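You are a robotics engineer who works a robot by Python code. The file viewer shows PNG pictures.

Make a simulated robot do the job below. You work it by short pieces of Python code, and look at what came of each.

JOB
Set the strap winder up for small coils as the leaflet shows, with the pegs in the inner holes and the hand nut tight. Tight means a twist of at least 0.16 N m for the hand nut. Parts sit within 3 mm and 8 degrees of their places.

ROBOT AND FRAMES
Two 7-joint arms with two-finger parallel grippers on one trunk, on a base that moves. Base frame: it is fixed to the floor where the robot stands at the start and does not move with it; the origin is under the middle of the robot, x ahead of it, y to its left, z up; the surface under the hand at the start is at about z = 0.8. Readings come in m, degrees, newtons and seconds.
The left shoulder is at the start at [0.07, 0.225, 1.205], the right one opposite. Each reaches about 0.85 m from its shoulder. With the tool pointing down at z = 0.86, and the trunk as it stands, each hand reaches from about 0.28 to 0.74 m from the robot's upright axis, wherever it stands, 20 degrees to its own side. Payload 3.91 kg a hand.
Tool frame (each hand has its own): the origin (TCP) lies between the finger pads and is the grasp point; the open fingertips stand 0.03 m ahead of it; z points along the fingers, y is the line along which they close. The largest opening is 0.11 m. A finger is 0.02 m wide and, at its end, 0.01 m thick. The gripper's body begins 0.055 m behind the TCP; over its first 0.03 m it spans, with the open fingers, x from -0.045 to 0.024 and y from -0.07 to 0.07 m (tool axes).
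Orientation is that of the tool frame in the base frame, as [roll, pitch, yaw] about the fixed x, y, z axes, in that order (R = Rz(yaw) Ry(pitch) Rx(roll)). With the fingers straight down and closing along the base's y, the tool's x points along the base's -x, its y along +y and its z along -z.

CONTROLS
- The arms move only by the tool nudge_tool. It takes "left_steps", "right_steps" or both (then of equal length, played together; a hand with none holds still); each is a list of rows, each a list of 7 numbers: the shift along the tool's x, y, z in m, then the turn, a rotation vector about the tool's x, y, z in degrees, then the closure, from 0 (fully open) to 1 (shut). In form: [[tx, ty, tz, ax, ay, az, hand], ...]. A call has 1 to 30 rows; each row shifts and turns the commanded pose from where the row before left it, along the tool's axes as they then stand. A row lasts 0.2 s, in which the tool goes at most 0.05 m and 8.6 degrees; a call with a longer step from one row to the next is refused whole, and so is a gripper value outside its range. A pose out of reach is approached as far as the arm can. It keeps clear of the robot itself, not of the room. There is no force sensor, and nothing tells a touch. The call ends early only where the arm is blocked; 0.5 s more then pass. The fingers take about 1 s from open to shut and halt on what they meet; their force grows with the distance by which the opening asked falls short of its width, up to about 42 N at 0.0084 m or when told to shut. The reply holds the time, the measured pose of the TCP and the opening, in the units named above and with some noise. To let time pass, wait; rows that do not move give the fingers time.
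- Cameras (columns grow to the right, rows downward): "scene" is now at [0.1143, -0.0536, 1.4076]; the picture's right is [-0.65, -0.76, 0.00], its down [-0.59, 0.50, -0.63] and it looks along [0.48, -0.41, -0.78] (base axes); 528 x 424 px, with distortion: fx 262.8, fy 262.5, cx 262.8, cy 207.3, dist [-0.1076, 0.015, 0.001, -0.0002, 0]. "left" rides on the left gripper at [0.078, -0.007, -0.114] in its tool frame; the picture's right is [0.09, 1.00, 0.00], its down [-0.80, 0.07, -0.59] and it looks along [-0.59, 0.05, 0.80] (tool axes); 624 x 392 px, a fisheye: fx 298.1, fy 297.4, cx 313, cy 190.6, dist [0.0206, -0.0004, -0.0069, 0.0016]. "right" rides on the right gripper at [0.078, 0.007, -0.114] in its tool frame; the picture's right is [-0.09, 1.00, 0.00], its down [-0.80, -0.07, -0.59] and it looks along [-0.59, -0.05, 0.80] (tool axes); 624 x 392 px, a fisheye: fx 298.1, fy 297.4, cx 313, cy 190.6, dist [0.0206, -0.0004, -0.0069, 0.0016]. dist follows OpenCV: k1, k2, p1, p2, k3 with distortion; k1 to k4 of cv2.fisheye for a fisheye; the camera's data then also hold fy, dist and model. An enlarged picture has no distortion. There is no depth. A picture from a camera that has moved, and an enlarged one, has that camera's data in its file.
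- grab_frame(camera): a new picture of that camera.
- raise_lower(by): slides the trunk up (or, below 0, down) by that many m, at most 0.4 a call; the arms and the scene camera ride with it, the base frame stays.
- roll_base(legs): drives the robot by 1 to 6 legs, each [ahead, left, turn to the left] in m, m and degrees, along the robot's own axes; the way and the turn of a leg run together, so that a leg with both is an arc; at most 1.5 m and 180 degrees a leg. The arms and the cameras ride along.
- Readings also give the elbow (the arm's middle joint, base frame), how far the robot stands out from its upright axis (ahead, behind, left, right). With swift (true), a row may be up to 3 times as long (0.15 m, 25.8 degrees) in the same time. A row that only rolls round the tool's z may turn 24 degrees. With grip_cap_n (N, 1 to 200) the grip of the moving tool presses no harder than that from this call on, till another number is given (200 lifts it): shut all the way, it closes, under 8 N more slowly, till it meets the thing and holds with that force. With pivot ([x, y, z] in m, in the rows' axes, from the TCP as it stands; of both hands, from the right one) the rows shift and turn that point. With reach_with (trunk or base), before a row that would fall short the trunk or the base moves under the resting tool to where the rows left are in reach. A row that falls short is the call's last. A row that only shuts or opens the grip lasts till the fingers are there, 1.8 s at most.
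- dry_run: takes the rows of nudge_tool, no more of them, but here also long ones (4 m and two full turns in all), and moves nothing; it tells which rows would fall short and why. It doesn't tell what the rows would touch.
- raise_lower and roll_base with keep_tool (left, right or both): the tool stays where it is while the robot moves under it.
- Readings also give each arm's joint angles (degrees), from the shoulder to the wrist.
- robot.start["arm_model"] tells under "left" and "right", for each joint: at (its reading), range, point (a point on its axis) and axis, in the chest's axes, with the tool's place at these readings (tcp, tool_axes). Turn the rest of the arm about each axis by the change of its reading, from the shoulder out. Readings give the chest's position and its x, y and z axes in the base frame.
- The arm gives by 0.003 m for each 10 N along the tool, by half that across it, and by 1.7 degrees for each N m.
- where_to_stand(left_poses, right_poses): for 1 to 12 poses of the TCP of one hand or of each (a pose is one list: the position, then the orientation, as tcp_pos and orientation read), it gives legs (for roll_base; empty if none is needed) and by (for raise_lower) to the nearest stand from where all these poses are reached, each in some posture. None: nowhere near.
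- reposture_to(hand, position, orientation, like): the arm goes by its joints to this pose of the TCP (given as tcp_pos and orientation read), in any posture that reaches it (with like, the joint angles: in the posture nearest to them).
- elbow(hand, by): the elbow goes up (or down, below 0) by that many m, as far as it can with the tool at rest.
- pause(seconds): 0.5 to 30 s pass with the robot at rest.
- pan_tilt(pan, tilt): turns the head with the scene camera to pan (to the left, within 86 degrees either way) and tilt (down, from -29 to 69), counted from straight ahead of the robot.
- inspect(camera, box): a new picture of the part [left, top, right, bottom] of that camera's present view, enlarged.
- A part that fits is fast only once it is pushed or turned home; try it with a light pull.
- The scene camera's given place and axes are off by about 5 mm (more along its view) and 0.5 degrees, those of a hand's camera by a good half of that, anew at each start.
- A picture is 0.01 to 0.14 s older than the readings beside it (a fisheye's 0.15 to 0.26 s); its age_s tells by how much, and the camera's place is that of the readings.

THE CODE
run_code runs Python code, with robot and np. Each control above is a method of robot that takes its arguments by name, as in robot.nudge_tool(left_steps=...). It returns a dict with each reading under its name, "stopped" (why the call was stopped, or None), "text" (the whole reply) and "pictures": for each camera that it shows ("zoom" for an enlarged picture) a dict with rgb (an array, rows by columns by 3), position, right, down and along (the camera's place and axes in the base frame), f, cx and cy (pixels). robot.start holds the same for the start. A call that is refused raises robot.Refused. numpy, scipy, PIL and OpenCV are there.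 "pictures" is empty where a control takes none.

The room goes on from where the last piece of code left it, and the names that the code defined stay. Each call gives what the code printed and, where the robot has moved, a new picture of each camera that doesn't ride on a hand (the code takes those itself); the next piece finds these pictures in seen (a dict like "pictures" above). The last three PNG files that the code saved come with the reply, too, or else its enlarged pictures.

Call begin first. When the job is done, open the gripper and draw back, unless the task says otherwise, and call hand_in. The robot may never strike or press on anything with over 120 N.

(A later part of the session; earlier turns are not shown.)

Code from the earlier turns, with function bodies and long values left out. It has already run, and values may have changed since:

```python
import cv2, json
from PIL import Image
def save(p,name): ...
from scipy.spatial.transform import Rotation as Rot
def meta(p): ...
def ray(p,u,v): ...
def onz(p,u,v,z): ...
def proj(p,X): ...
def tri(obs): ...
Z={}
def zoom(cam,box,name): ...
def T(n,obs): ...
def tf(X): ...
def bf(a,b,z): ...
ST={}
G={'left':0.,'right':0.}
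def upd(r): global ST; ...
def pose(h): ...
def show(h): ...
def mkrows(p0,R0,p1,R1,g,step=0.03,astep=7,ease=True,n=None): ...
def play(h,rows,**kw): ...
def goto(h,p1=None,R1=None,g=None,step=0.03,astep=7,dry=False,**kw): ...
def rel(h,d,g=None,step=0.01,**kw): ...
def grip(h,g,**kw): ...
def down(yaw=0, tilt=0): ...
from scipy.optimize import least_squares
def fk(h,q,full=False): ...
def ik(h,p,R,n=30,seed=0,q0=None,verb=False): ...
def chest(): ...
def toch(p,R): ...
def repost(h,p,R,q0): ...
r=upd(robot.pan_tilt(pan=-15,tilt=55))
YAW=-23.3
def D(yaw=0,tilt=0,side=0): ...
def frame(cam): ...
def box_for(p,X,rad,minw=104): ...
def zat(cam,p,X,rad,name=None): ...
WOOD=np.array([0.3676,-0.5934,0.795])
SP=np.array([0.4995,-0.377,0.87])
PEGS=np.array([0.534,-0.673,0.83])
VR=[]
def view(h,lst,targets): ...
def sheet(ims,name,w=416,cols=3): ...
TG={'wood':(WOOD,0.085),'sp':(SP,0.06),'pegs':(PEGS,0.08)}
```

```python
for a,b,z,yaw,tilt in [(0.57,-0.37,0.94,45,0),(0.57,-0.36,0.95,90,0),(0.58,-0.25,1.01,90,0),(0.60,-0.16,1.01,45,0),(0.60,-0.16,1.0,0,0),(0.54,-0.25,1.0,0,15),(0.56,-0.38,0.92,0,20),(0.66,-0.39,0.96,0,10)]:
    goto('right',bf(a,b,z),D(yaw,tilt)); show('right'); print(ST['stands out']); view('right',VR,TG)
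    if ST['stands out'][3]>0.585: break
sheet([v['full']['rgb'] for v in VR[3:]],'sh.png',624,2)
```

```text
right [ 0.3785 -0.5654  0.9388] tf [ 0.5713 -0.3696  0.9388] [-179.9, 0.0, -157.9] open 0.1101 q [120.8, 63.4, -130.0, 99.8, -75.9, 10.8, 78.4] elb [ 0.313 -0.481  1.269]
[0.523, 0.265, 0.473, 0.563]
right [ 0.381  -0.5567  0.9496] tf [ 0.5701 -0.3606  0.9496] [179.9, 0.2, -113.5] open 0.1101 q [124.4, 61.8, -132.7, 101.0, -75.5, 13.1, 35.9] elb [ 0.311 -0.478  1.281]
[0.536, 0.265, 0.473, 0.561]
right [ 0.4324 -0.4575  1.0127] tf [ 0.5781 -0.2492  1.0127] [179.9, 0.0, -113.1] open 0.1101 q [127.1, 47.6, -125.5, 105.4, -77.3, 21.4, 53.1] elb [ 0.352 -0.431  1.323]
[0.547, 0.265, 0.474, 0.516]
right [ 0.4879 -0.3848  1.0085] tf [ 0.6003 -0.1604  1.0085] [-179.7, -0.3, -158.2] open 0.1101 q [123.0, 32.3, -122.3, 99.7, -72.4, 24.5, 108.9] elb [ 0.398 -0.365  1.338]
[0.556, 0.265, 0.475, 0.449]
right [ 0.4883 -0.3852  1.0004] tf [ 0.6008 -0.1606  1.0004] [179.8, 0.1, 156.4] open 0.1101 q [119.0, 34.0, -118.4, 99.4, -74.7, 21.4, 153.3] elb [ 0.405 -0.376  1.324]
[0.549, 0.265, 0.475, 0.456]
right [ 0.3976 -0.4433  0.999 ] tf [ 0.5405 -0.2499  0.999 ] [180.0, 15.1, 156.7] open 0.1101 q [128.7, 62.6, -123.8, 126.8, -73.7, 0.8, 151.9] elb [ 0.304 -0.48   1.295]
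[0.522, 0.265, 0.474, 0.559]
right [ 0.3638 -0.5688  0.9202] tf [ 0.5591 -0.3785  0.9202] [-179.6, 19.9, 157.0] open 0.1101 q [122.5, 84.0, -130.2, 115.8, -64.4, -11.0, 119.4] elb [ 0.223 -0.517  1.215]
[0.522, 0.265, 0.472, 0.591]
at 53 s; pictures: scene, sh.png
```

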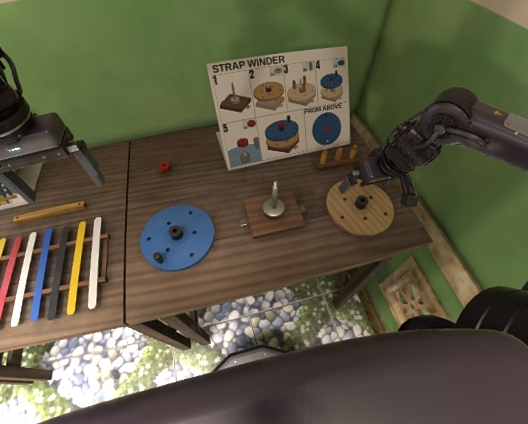

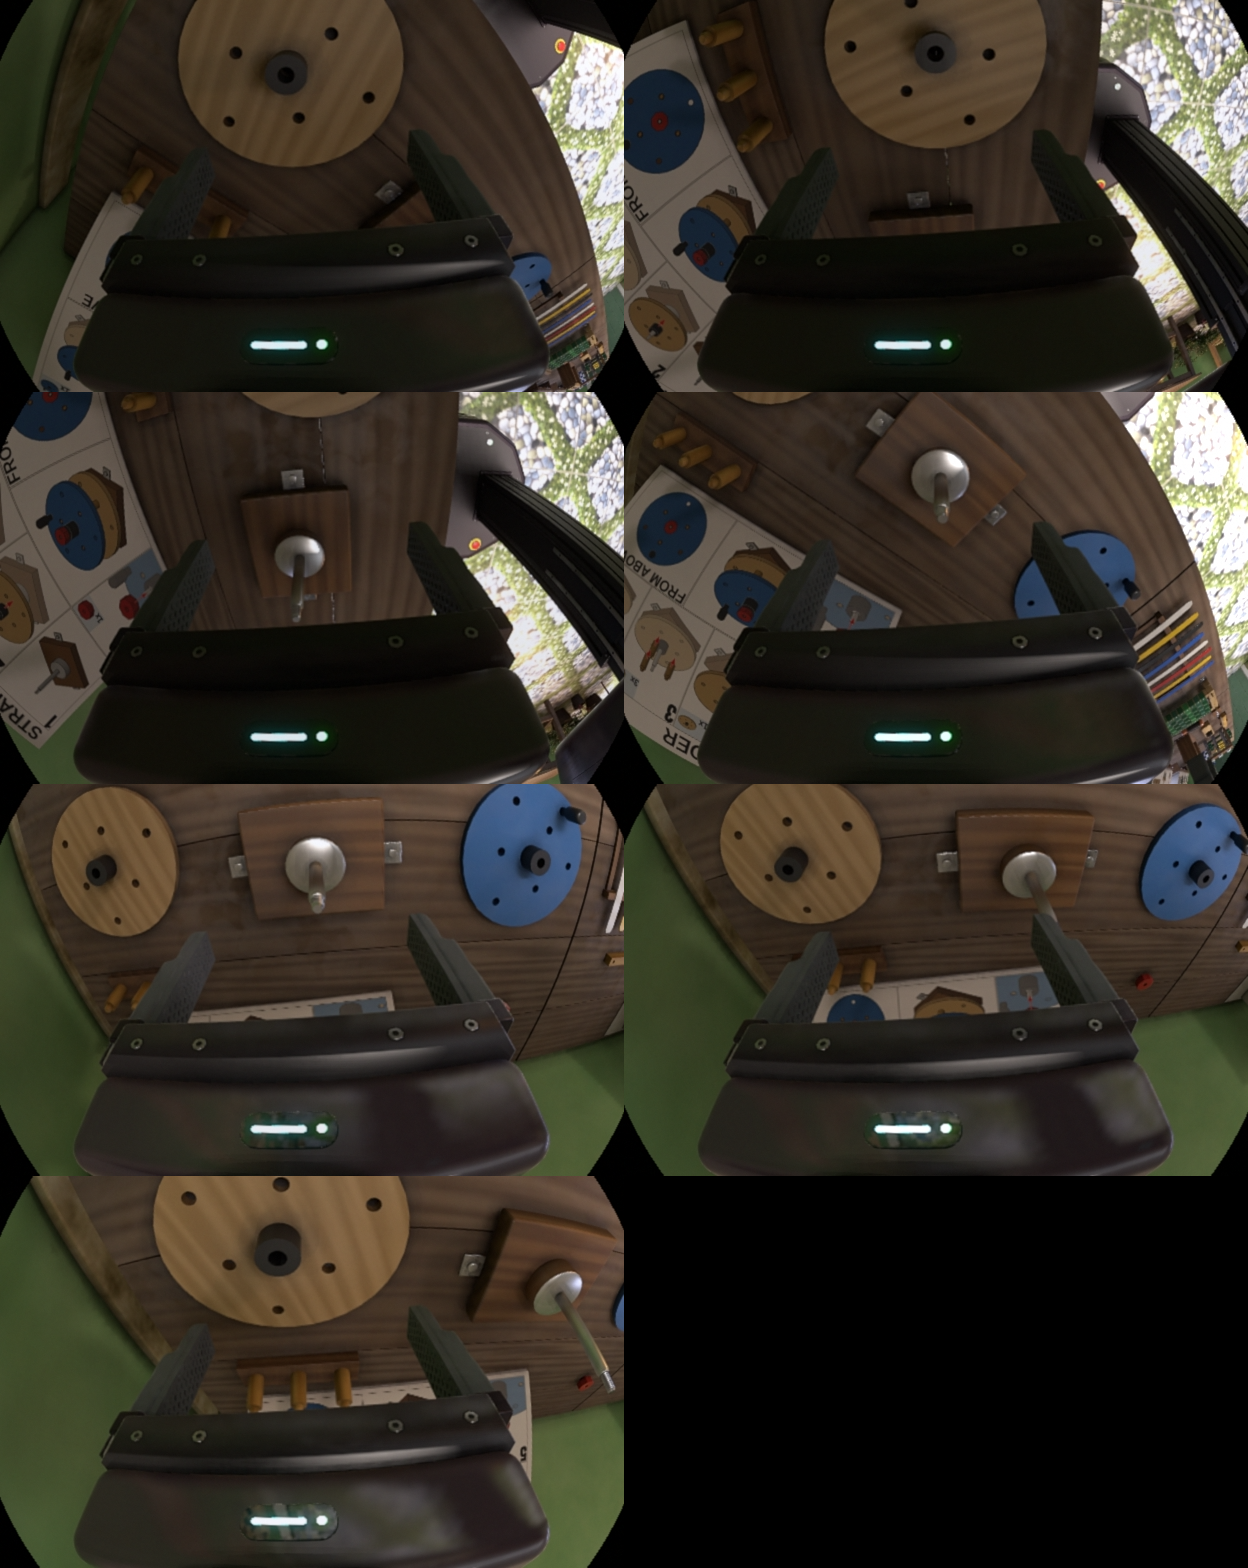

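```python
CAL={'left':np.zeros(6),'right':np.zeros(6),'scene':np.zeros(6)}
def cor(p,c=None):
    c=CAL[p['cam']] if c is None else c
    A=np.stack([p['right'],p['down'],p['along']],1); U,_,Vt=np.linalg.svd(A); A=U@Vt
    q=dict(p); A2=A@Rot.from_rotvec(c[3:]).as_matrix()
    q['position']=np.array(p['position'])+A@c[:3]; q['right'],q['down'],q['along']=A2.T; return q
def rect(p,C,half,res=0.0001,a1=None,a2=None):
    a1=np.array([1.,0,0]) if a1 is None else a1; a2=np.array([0,1.,0]) if a2 is None else a2
    n=int(round(2*half/res))+1; s=np.linspace(-half,half,n); gx,gy=np.meshgrid(s,s)
    X=np.array(C)+gx[...,None]*a1+gy[...,None]*a2
    uv=proj(p,X.reshape(-1,3)).reshape(n,n,2).astype(np.float32)
    H,W=p['rgb'].shape[:2]; ok=(uv[...,0]>=0)&(uv[...,0]<=W-1)&(uv[...,1]>=0)&(uv[...,1]<=H-1)
    return cv2.remap(p['rgb'],uv[...,0],uv[...,1],cv2.INTER_CUBIC),X,ok
def circfit(P):
    A=np.c_[2*P,np.ones(len(P))]; s=np.linalg.lstsq(A,(P**2).sum(1),rcond=None)[0]; c=s[:2]; r=np.sqrt(s[2]+c@c); return c,r
def rcirc(P,it=4,tol=None):
    m=np.ones(len(P),bool)
    for _ in range(it):
        c,r=circfit(P[m]); e=np.abs(np.linalg.norm(P-c,axis=1)-r); m=e<max(2.0*np.median(e[m])*1.48,tol or 0)
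    return c,r,m.mean(),np.sqrt((e[m]**2).mean())
from scipy import ndimage as ndi
def edgecirc(p,C,r0,dr,sign=1,chan=None,arc=None,res=0.00005,n=72):
    # edge of a level circle; sign=+1: brighter outside, -1: darker outside, 0: any
    C=np.array(C,float); im=p['rgb'].astype(np.float32)
    g=im.mean(2) if chan is None else im@np.array(chan,np.float32)
    for it in range(2):
        an=np.linspace(0,2*np.pi,n,endpoint=False) if arc is None else np.radians(np.linspace(*arc,n))
        rr=np.arange(r0-dr,r0+dr,res)
        X=C+np.stack([np.cos(an),np.sin(an),0*an],1)[:,None]*rr[None,:,None]
        uv=proj(p,X.reshape(-1,3)).reshape(len(an),len(rr),2); H,W=g.shape
        ok=((uv[...,0]>=0)&(uv[...,0]<=W-1)&(uv[...,1]>=0)&(uv[...,1]<=H-1)).all(1)
        if ok.mean()<0.6: return None
        pr=ndi.map_coordinates(g,[uv[...,1],uv[...,0]],order=1,mode='nearest'); d=ndi.gaussian_filter1d(pr,0.0002/res,axis=1,order=1,mode='nearest')
        d=np.abs(d) if sign==0 else d*sign
        k=d.argmax(1); P=X[np.arange(len(an)),k][ok][:,:2]
        c,r,fr,rms=rcirc(P,tol=0.0001); C=np.r_[c,C[2]]
    return C,r,fr,rms
def darkblob(p,C,half=0.014,rad=0.0045):
    im,X,ok=rect(p,C,half,0.0002); g=im.astype(np.float32).mean(2)
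    if ok.mean()<0.5: return None
    g[~ok]=np.median(g[ok]); s=rad/0.0002/1.414
    L=ndi.gaussian_laplace(g,s,mode='nearest'); i,j=np.unravel_index(L.argmax(),L.shape); return X[i,j]
WH=np.array([[0.4309,-0.6351,0.793],[0.41,-0.5735,0.793],[0.3659,-0.64,0.793],[0.3723,-0.5203,0.793],[0.3291,-0.5688,0.793],[0.3019,-0.6268,0.793]])
def collect(V,key,pts,rad,first,sign=1,chan=None):
    obs=[];ims=[]
    for i,v in enumerate(V):
        if key not in v['z']: continue
        p0=v['z'][key]; p=cor(p0)
        for j,X in enumerate(pts):
            C=darkblob(p,X) if first else X
            if C is None: continue
            e=edgecirc(p,C,rad,0.002,sign,chan)
            if e is None: continue
            if e[3]<0.0003 and e[2]>0.6 and abs(e[1]-rad)<0.001: obs.append((i,j,p0,proj(p,e[0])[0],e))
    return obs
obs=collect(VR,'wood',WH,0.0045,True)
for o in obs: print(o[0],o[1],o[4][0].round(4),round(o[4][1],4),round(o[4][2],2),round(o[4][3],5))
sheet([v['z']['wood']['rgb'] for v in VR if 'wood' in v['z']],'sh.png',312,4)
```

```text
at 53 s; pictures: sh.png
```

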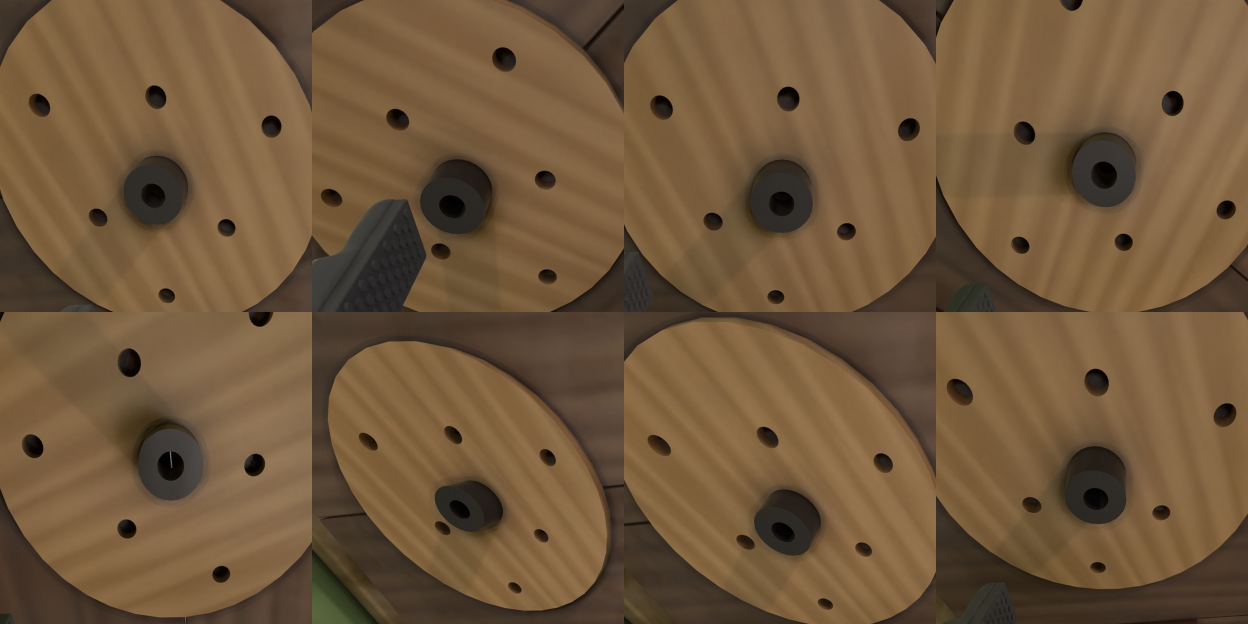

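```python
ims=[]
for v in VR:
    if 'wood' in v['z']:
        p=cor(v['z']['wood']); im,X,ok=rect(p,[0.3676,-0.5934,0.793],0.11,0.0005)
        for w in WH: cv2.circle(im,(int((w[0]-0.3676+.11)/.0005),int((w[1]+0.5934+.11)/.0005)),9,(255,0,0),1)
        ims.append(im)
sheet(ims,'sh.png',312,4)
p=cor(VR[0]['z']['wood']); C=darkblob(p,WH[1]); print(C,edgecirc(p,C,0.0045,0.002))
```

```text
[ 0.4028 -0.5751  0.793 ] (array([ 0.40385327, -0.57663549,  0.793     ]), np.float64(0.005756393790239611), np.float64(0.9722222222222222), np.float64(4.6451496564579704e-05))
at 53 s; pictures: sh.png
```

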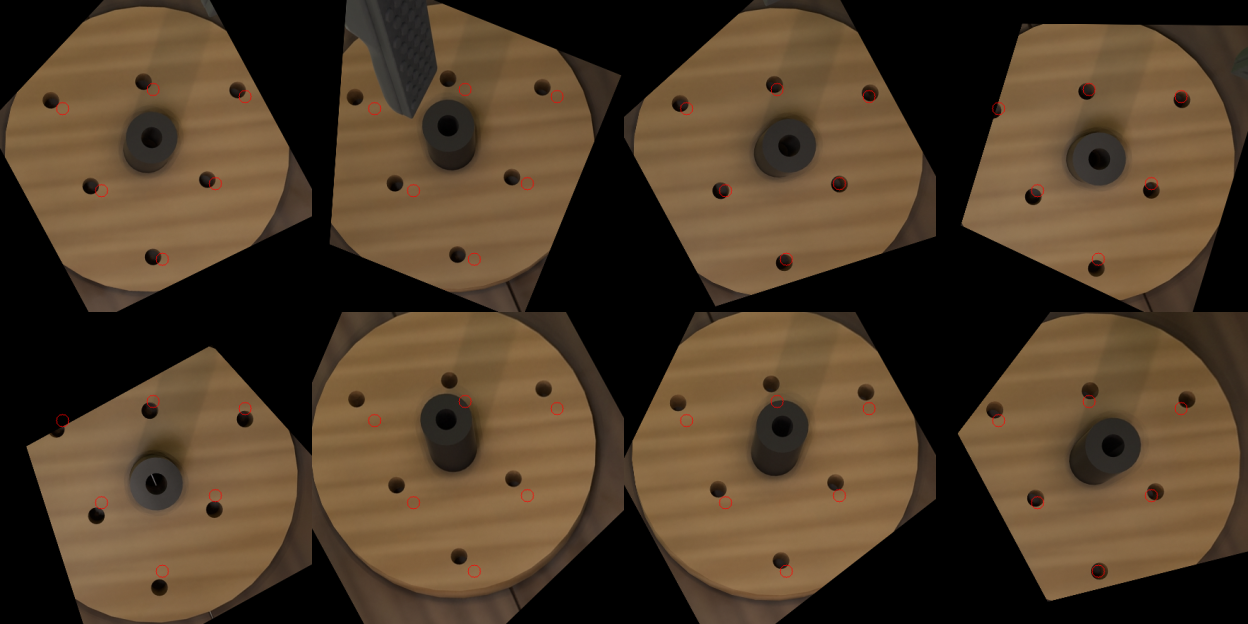

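```python
WH[:,2]=0.805; WH[:,0]-=0.004
def bundle(obs,pts,cam,sig=(0.003,np.radians(0.4))):
    n=len(pts)
    def f(x):
        c=x[:6];P=x[6:].reshape(n,3); res=[]
        for o in obs:
            p=cor(o[2],c); d=P[o[1]]-p['position']; r=ray(p,*o[3]); res.append(np.cross(d,r)/0.0002)
        return np.r_[np.concatenate(res),c[:3]/sig[0],c[3:]/sig[1],(P-pts).ravel()/0.05]
    s=least_squares(f,np.r_[CAL[cam],np.array(pts).ravel()],loss='soft_l1',x_scale=0.001)
    cov=np.linalg.inv(s.jac.T@s.jac); sd=np.sqrt(np.diag(cov))
    e=np.linalg.norm(s.fun[:3*len(obs)].reshape(-1,3),axis=1)*0.2
    print('cal mm',(s.x[:3]*1000).round(2),'deg',np.degrees(s.x[3:6]).round(3),'sd',(sd[:3]*1000).round(2),np.degrees(sd[3:6]).round(3),'rms mm',np.sqrt((e**2).mean()).round(3),len(obs))
    print({i:np.round(np.mean([ee for o,ee in zip(obs,e) if o[0]==i]),2) for i in sorted(set(o[0] for o in obs))})
    return s.x[:6],s.x[6:].reshape(n,3)
obs=collect(VR,'wood',WH,0.0055,True)
CAL['right'],WH=bundle(obs,WH,'right'); print(WH.round(4))
obs=collect(VR,'wood',WH,0.0055,False)
CAL['right'],WH=bundle(obs,WH,'right'); print(WH.round(4)); print(np.mean([o[4][1] for o in obs]))
```

```text
cal mm [ 1.8  -2.18 -3.48] deg [-0.406  0.251  0.542] sd [0.48 0.67 0.59] [0.098 0.097 0.048] rms mm 0.672 46
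{0: np.float64(0.66), 1: np.float64(0.18), 2: np.float64(1.45), 3: np.float64(0.61), 4: np.float64(0.17), 7: np.float64(0.22), 8: np.float64(0.5), 9: np.float64(0.33)}
[[ 0.4205 -0.6279  0.8107]
 [ 0.4005 -0.5677  0.8106]
 [ 0.3574 -0.6333  0.8101]
 [ 0.3643 -0.5155  0.8108]
 [ 0.3222 -0.563   0.81  ]
 [ 0.2953 -0.6207  0.8093]]
cal mm [ 1.8  -2.18 -3.48] deg [-0.406  0.251  0.542] sd [0.48 0.67 0.59] [0.098 0.097 0.048] rms mm 0.673 46
{0: np.float64(0.65), 1: np.float64(0.18), 2: np.float64(1.45), 3: np.float64(0.61), 4: np.float64(0.17), 7: np.float64(0.22), 8: np.float64(0.5), 9: np.float64(0.33)}
[[ 0.4205 -0.6279  0.8107]
 [ 0.4005 -0.5677  0.8106]
 [ 0.3574 -0.6333  0.8101]
 [ 0.3643 -0.5155  0.8108]
 [ 0.3222 -0.563   0.81  ]
 [ 0.2953 -0.6207  0.8093]]
0.005522934809305498
at 53 s; pictures: none, as the robot has not moved
```

```python
for i,v in enumerate(VR):
    oo=[o for o in obs if o[0]==i]
    P,R=v['pose']; p=v['full']
    print(i,'cam in tool',R.inv().apply(p['position']-P).round(4),R.inv().apply(p['along']).round(4), 'zoomdiff',(v['z'][list(v['z'])[0]]['position']-p['position']).round(4))
    if oo: print('   ',np.round([tf(onz(cor(o[2]),*o[3],WH[o[1]][2])-WH[o[1]])[:2]*1000 for o in oo],1).tolist())
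for k in range(5):
    upd(robot.pause(seconds=0.5)); p=frame('right'); p['cam']='right'; z=zat('right',p,WOOD,0.085)
    e=edgecirc(cor(z),WH[1],0.0055,0.002)
    print(ST['right_tcp_pos'],ST['right_orientation'],p['position'],p['along'],e[0].round(5),edgecirc(cor(VR[-1]['z']['wood'])|{'rgb':z['rgb']},WH[1],0.0055,0.002)[0].round(5))
```

```text
0 cam in tool [ 0.0795  0.0047 -0.114 ] [-0.5929 -0.0508  0.8037] zoomdiff [0. 0. 0.]
    [[-0.1, -0.7], [-0.1, -0.6], [-0.3, -0.6], [-0.2, -0.6], [-0.3, -0.6], [-0.5, -0.5]]
1 cam in tool [ 0.0774  0.0053 -0.113 ] [-0.5912 -0.0501  0.8049] zoomdiff [0. 0. 0.]
    [[0.1, 0.1], [-0.0, 0.3], [0.0, 0.0], [-0.1, 0.3], [0.0, 0.2], [-0.2, 0.0]]
2 cam in tool [ 0.0758  0.0067 -0.1138] [-0.5908 -0.0517  0.8052] zoomdiff [0. 0. 0.]
    [[2.0, 0.2], [1.8, 0.6], [1.5, 0.2], [1.4, 0.6], [1.3, 0.5], [1.0, 0.3]]
3 cam in tool [ 0.0789  0.0078 -0.1142] [-0.5919 -0.0529  0.8043] zoomdiff [0. 0. 0.]
    [[-0.7, -0.0], [-0.5, 0.1], [-0.8, 0.1], [-0.6, -0.0], [-0.6, -0.0]]
4 cam in tool [ 0.0779  0.0073 -0.115 ] [-0.592  -0.0529  0.8043] zoomdiff [0. 0. 0.]
    [[0.1, -0.0], [0.2, 0.1], [0.1, 0.0], [0.1, 0.2], [-0.1, 0.1]]
5 cam in tool [ 0.0791  0.0057 -0.1119] [-0.5908 -0.0502  0.8053] zoomdiff [0. 0. 0.]
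6 cam in tool [ 0.0773  0.0054 -0.1128] [-0.5932 -0.0494  0.8036] zoomdiff [0. 0. 0.]
7 cam in tool [ 0.0778  0.0068 -0.1127] [-0.5923 -0.0512  0.8041] zoomdiff [0. 0. 0.]
    [[-0.1, -0.4], [0.0, -0.4], [-0.1, -0.1], [0.1, -0.3], [0.2, -0.2], [-0.1, -0.0]]
8 cam in tool [ 0.0788  0.0072 -0.1128] [-0.5919 -0.0532  0.8043] zoomdiff [0. 0. 0.]
    [[0.1, 0.5], [0.1, 0.4], [0.1, 0.7], [0.1, 0.3], [0.2, 0.5], [0.1, 0.8]]
9 cam in tool [ 0.0768  0.0059 -0.1112] [-0.5921 -0.0505  0.8043] zoomdiff [0. 0. 0.]
    [[-0.3, 0.1], [-0.3, -0.2], [-0.1, 0.0], [-0.5, -0.7], [-0.1, -0.4], [-0.0, -0.0]]
[0.3636, -0.5689, 0.9202] [-179.6, 19.8, 157.0] [ 0.265  -0.5197  0.9988] [ 0.7416 -0.3758 -0.5557] [ 0.40007 -0.56774  0.8106 ] [ 0.40004 -0.56773  0.8106 ]
[0.3636, -0.5689, 0.9202] [-179.6, 19.8, 157.0] [ 0.265  -0.5197  0.9988] [ 0.7416 -0.3758 -0.5557] [ 0.40007 -0.56775  0.8106 ] [ 0.40004 -0.56773  0.8106 ]
[0.3636, -0.5688, 0.9202] [-179.6, 19.8, 157.0] [ 0.265  -0.5197  0.9988] [ 0.7416 -0.3758 -0.5558] [ 0.40006 -0.56776  0.8106 ] [ 0.40006 -0.56775  0.8106 ]
[0.3637, -0.5689, 0.9202] [-179.6, 19.8, 157.0] [ 0.265  -0.5197  0.9988] [ 0.7416 -0.3758 -0.5557] [ 0.40006 -0.56777  0.8106 ] [ 0.40003 -0.56774  0.8106 ]
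[0.3637, -0.5688, 0.9202] [-179.6, 19.8, 157.0] [ 0.2651 -0.5197  0.9988] [ 0.7416 -0.3758 -0.5557] [ 0.40015 -0.56777  0.8106 ] [ 0.40003 -0.56775  0.8106 ]
at 55 s; pictures: scene, 100_zoom.png, 103_zoom.png, 106_zoom.png
```

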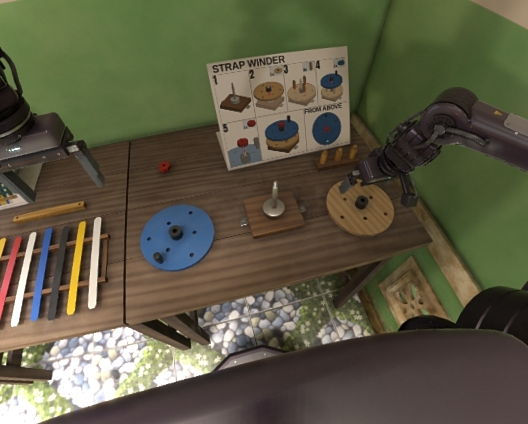

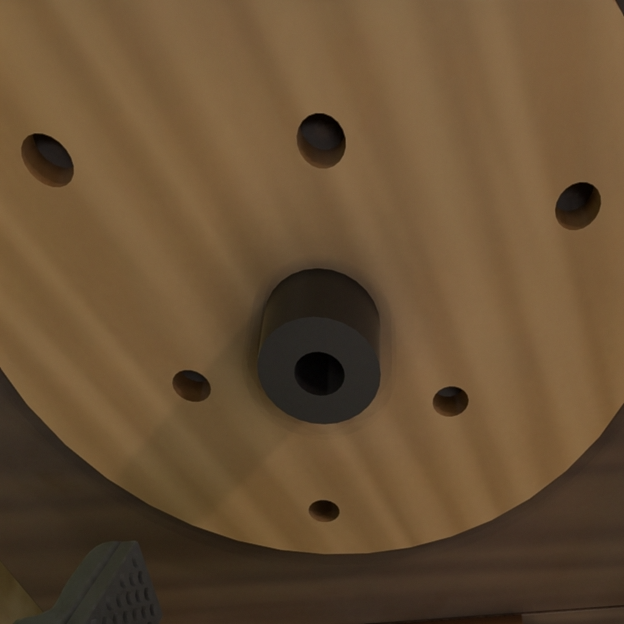

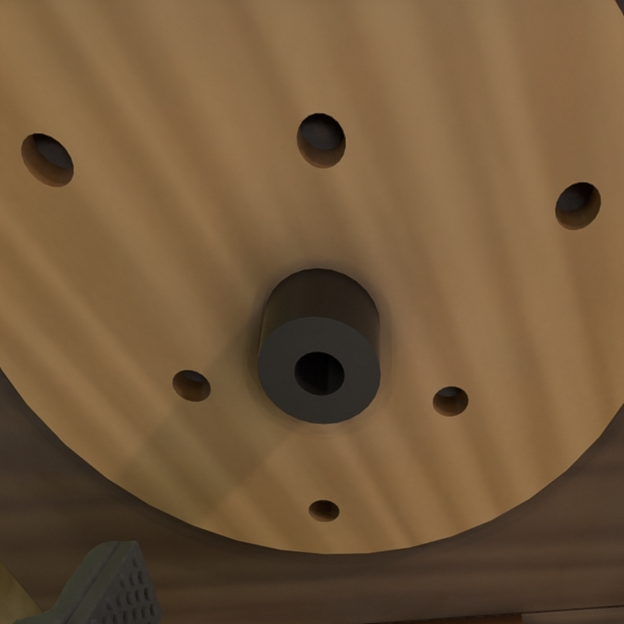

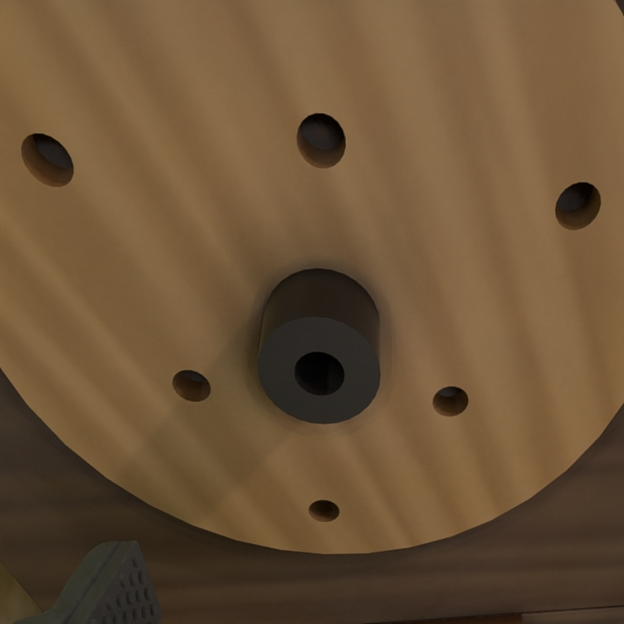

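```python
CT={}
for h in ['left','right']:
    p=robot.start['pictures'].get(h)
def camtool(V):
    t=np.mean([v['pose'][1].inv().apply(v['full']['position']-v['pose'][0]) for v in V],0)
    R=Rot.concatenate([v['pose'][1].inv()*Rot.from_matrix(np.stack([v['full'][k] for k in('right','down','along')],1)) for v in V]); m=R.mean()
    print(t.round(4),np.degrees((R*m.inv()).as_rotvec()).round(2).tolist())
    return t,m
CT['right']=camtool(VR); CT['right']=(np.array([0.078,0.007,-0.114]),CT['right'][1])
def mix(p,ps,w,wr):
    t,m=CT[p['cam']]; q=dict(p); P,R=ps
    q['position']=(1-w)*p['position']+w*(P+R.apply(t))
    R0=Rot.from_matrix(np.stack([p[k] for k in('right','down','along')],1)); R1=R*m
    A=(R0*Rot.from_rotvec(wr*(R0.inv()*R1).as_rotvec())).as_matrix(); q['right'],q['down'],q['along']=A.T; return q
for w,wr in [(0,0),(.5,0),(1,0),(.5,.5),(1,1),(0,1)]:
    print(w,wr); ob=[(o[0],o[1],mix(o[2],VR[o[0]]['pose'],w,wr),o[3]) for o in obs]; c,P=bundle(ob,WH,'right'); print(P.mean(0).round(4))
```

```text
[ 0.0779  0.0063 -0.1131] [[-0.07, -0.07, 0.05], [0.02, 0.05, -0.14], [-0.03, 0.07, 0.08], [0.09, 0.0, 0.04], [0.07, -0.0, 0.05], [-0.11, 0.08, 0.04], [-0.08, -0.09, -0.08], [0.06, -0.02, -0.09], [0.07, -0.0, 0.09], [-0.02, -0.01, -0.04]]
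0 0
cal mm [ 1.8  -2.18 -3.48] deg [-0.406  0.251  0.542] sd [0.48 0.67 0.59] [0.098 0.097 0.048] rms mm 0.673 46
{0: np.float64(0.65), 1: np.float64(0.18), 2: np.float64(1.45), 3: np.float64(0.61), 4: np.float64(0.17), 7: np.float64(0.22), 8: np.float64(0.5), 9: np.float64(0.33)}
[ 0.36   -0.588   0.8102]
0.5 0
cal mm [ 2.97 -0.68 -0.  ] deg [ 0.013 -0.035  0.418] sd [0.43 0.54 0.59] [0.095 0.086 0.048] rms mm 0.373 46
{0: np.float64(0.1), 1: np.float64(0.78), 2: np.float64(0.23), 3: np.float64(0.19), 4: np.float64(0.2), 7: np.float64(0.3), 8: np.float64(0.26), 9: np.float64(0.38)}
[ 0.3608 -0.5877  0.8111]
1 0
cal mm [4.41 1.1  2.45] deg [ 0.341 -0.369  0.451] sd [0.52 0.78 0.79] [0.16  0.107 0.084] rms mm 0.765 46
{0: np.float64(1.12), 1: np.float64(1.16), 2: np.float64(0.8), 3: np.float64(0.49), 4: np.float64(0.49), 7: np.float64(0.59), 8: np.float64(0.37), 9: np.float64(0.29)}
[ 0.3614 -0.587   0.8124]
0.5 0.5
cal mm [ 2.54 -0.83 -0.92] deg [-0.069  0.057  0.373] sd [0.48 0.66 0.74] [0.098 0.096 0.048] rms mm 0.417 46
{0: np.float64(0.1), 1: np.float64(0.63), 2: np.float64(0.34), 3: np.float64(0.2), 4: np.float64(0.13), 7: np.float64(0.26), 8: np.float64(0.54), 9: np.float64(0.61)}
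[ 0.3607 -0.5878  0.8112]
1 1
cal mm [4.62 2.62 2.15] deg [ 0.641 -0.383  0.236] sd [0.53 0.79 0.81] [0.15  0.109 0.084] rms mm 0.705 46
{0: np.float64(0.46), 1: np.float64(1.24), 2: np.float64(0.58), 3: np.float64(0.42), 4: np.float64(0.31), 7: np.float64(0.81), 8: np.float64(0.37), 9: np.float64(0.59)}
[ 0.3612 -0.5871  0.8133]
0 1
cal mm [ 1.86 -1.35 -4.02] deg [-0.267  0.265  0.365] sd [0.56 0.89 0.75] [0.119 0.112 0.051] rms mm 0.92 46
{0: np.float64(1.05), 1: np.float64(0.16), 2: np.float64(1.87), 3: np.float64(0.75), 4: np.float64(0.2), 7: np.float64(0.24), 8: np.float64(0.95), 9: np.float64(0.44)}
[ 0.3597 -0.5882  0.8108]
at 55 s; pictures: none, as the robot has not moved
```

```python
CMD={}; LOG={'left':[],'right':[]}
def repost(h,p,R,q0=None):
    like=ST[h+'_joint angles']
    if q0 is not None:
        pc,Rc=toch(p,R); s=ik(h,pc,Rc,n=1,q0=np.array(q0,float)); like=s[0][1] if s else q0
    r=upd(robot.reposture_to(hand=h,position=[float(x) for x in p],orientation=[float(x) for x in R.as_euler('xyz',degrees=True)],like=[float(x) for x in like])); CMD[h]=(np.array(p,float),R); return r
def err(h):
    p,R=pose(h); c,C=CMD[h]; return tf(p-c)*1000,np.degrees(tf((R*C.inv()).as_rotvec()))
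def show(h):
    p,R=pose(h); e,a=err(h); print(h,'cmd tf',tf(CMD[h][0]).round(4),'read-cmd mm',e.round(1),'deg',a.round(2),'open',ST[h+'_opening'],'q',np.round(ST[h+'_joint angles']).astype(int).tolist(),'out',ST['stands out'][3])
def advance(h,rows):
    p,R=CMD[h]
    for r in rows: p=p+R.apply(r[:3]); R=R*Rot.from_rotvec(np.radians(r[3:6]))
    CMD[h]=(p,R)
def play(h,rows,**kw):
    for i in range(0,len(rows),30):
        r=upd(robot.nudge_tool(**{h+'_steps':rows[i:i+30]},**kw)); advance(h,rows[i:i+30]); G[h]=rows[i:i+30][-1][6]
        if r.get('stopped'):
            print(r['text']); CMD[h]=pose(h); raise RuntimeError('stopped')
    return r
def goto(h,p1=None,R1=None,g=None,step=0.03,astep=7,dry=False,**kw):
    p0,R0=CMD[h]; p1=p0 if p1 is None else np.array(p1,float); R1=R0 if R1 is None else R1
    gg=G[h] if g is None else g
    rows=mkrows(p0,R0,p1,R1,gg,step,astep)
    if dry:
        r=robot.dry_run(**{h+'_steps':rows[:30]}); print(r['text']); return r
    return play(h,rows,**kw)
def rel(h,d,g=None,step=0.01,**kw):
    p0,R0=CMD[h]; return goto(h,p0+np.array(d,float),R0,g,step,**kw)
def view(h,lst,targets):
    upd(robot.pause(seconds=0.6)); p=frame(h); p['cam']=h
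    v={'full':p,'pose':pose(h),'cmd':CMD[h],'z':{}}
    for n,(X,rad) in targets.items():
        z=zat(h,p,X,rad)
        if z is not None: v['z'][n]=z
    lst.append(v); return v
WOOD=WH.mean(0); TG['wood']=(WOOD,0.09)
goto0=bf(0.58,-0.36,0.95)
CMD['right']=pose('right'); goto('right',goto0,D())
repost('right',goto0,D()); show('right')
CAL['right']=np.r_[0.0027,-0.0007,-0.0003,np.radians([0,0,0.4])]
for d in [None,(0.02,0,0),(-0.02,0,0),(0,0.02,0),(0,-0.02,0),(0,0,0.02),(0,0,-0.02)]:
    if d is not None: rel('right',bf(*d)); rel('right',-bf(*d))
    v=view('right',VR,{'wood':TG['wood']}); show('right')
    p=cor(mix(v['z']['wood'],v['cmd'],1,1))
    E=np.array([edgecirc(p,darkblob(p,w),0.0055,0.002)[0]-w for w in WH]); print('    vision',tf(E.mean(0)*1000).round(2),'scale',(np.sum(E*(WH-WOOD))/np.sum((WH-WOOD)**2)*250).round(2))
save(v['full'],'x.png')
```

```text
right cmd tf [ 0.58 -0.36  0.95] read-cmd mm [-0.4 -0.6 -0.9] deg [ 0.2 -0.  -0.2] open 0.1101 q [117, 62, -123, 98, -80, 11, 124] out 0.559
right cmd tf [ 0.58 -0.36  0.95] read-cmd mm [ 0.4 -0.7 -1. ] deg [ 0.2 -0.  -0.2] open 0.1101 q [117, 62, -123, 98, -80, 11, 124] out 0.559
    vision [ 0.9  -0.32  0.  ] scale -0.13
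right cmd tf [ 0.58 -0.36  0.95] read-cmd mm [-0.6 -1.1 -0.6] deg [-0.1  0.1 -0.2] open 0.1101 q [116, 62, -122, 98, -80, 10, 124] out 0.559
    vision [1.29 0.59 0.  ] scale -0.25
right cmd tf [ 0.58 -0.36  0.95] read-cmd mm [ 1.6 -2.1 -1.3] deg [-0.1  0.1 -0.2] open 0.1101 q [116, 62, -121, 97, -81, 10, 123] out 0.559
    vision [0.26 1.83 0.  ] scale -0.72
right cmd tf [ 0.58 -0.36  0.95] read-cmd mm [-0.  -0.5 -0.7] deg [-0.1  0.1 -0.2] open 0.1101 q [118, 62, -124, 98, -80, 11, 124] out 0.558
    vision [1.15 0.61 0.  ] scale -0.6
right cmd tf [ 0.58 -0.36  0.95] read-cmd mm [ 0.5 -0.1 -0.3] deg [-0.1  0.1 -0.2] open 0.1101 q [117, 62, -124, 98, -79, 11, 124] out 0.558
    vision [0.82 0.77 0.  ] scale -0.82
right cmd tf [ 0.58 -0.36  0.95] read-cmd mm [ 0.1 -0.7 -0.9] deg [-0.1  0.1 -0.2] open 0.1101 q [119, 62, -126, 98, -79, 12, 124] out 0.558
    vision [0.88 1.95 0.  ] scale -1.13
right cmd tf [ 0.58 -0.36  0.95] read-cmd mm [-1.   0.4 -1.1] deg [-0.1  0.1 -0.2] open 0.1101 q [118, 62, -124, 98, -79, 11, 124] out 0.559
    vision [1.79 0.82 0.  ] scale -0.61
at 78 s; pictures: scene, x.png
```

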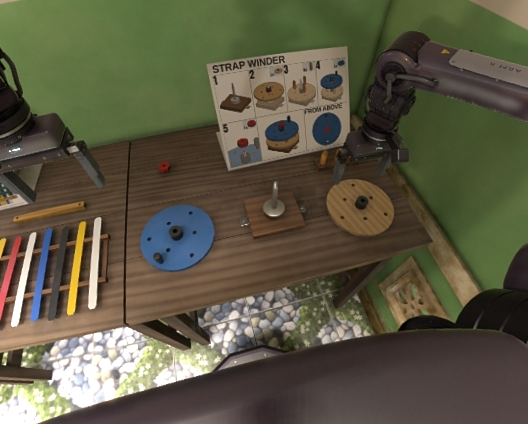

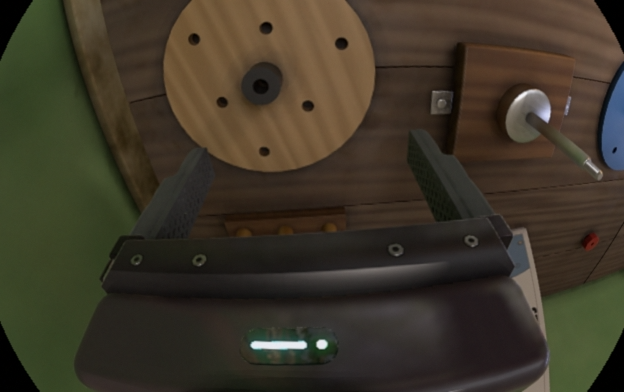

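```python
idx=[i for i,v in enumerate(VR) if 'sp' in v['z']]; print(idx)
sheet([VR[i]['z']['sp']['rgb'] for i in idx],'sh.png',416,3)
idx=[i for i,v in enumerate(VR) if 'pegs' in v['z']]; print(idx)
sheet([VR[i]['z']['pegs']['rgb'] for i in (4,6,8,9)],'sh2.png',624,2)
```

```text
[0, 1, 2, 3, 4, 5, 6, 7, 8, 9]
[0, 1, 2, 3, 4, 5, 6, 7, 8, 9]
at 78 s; pictures: sh.png, sh2.png
```

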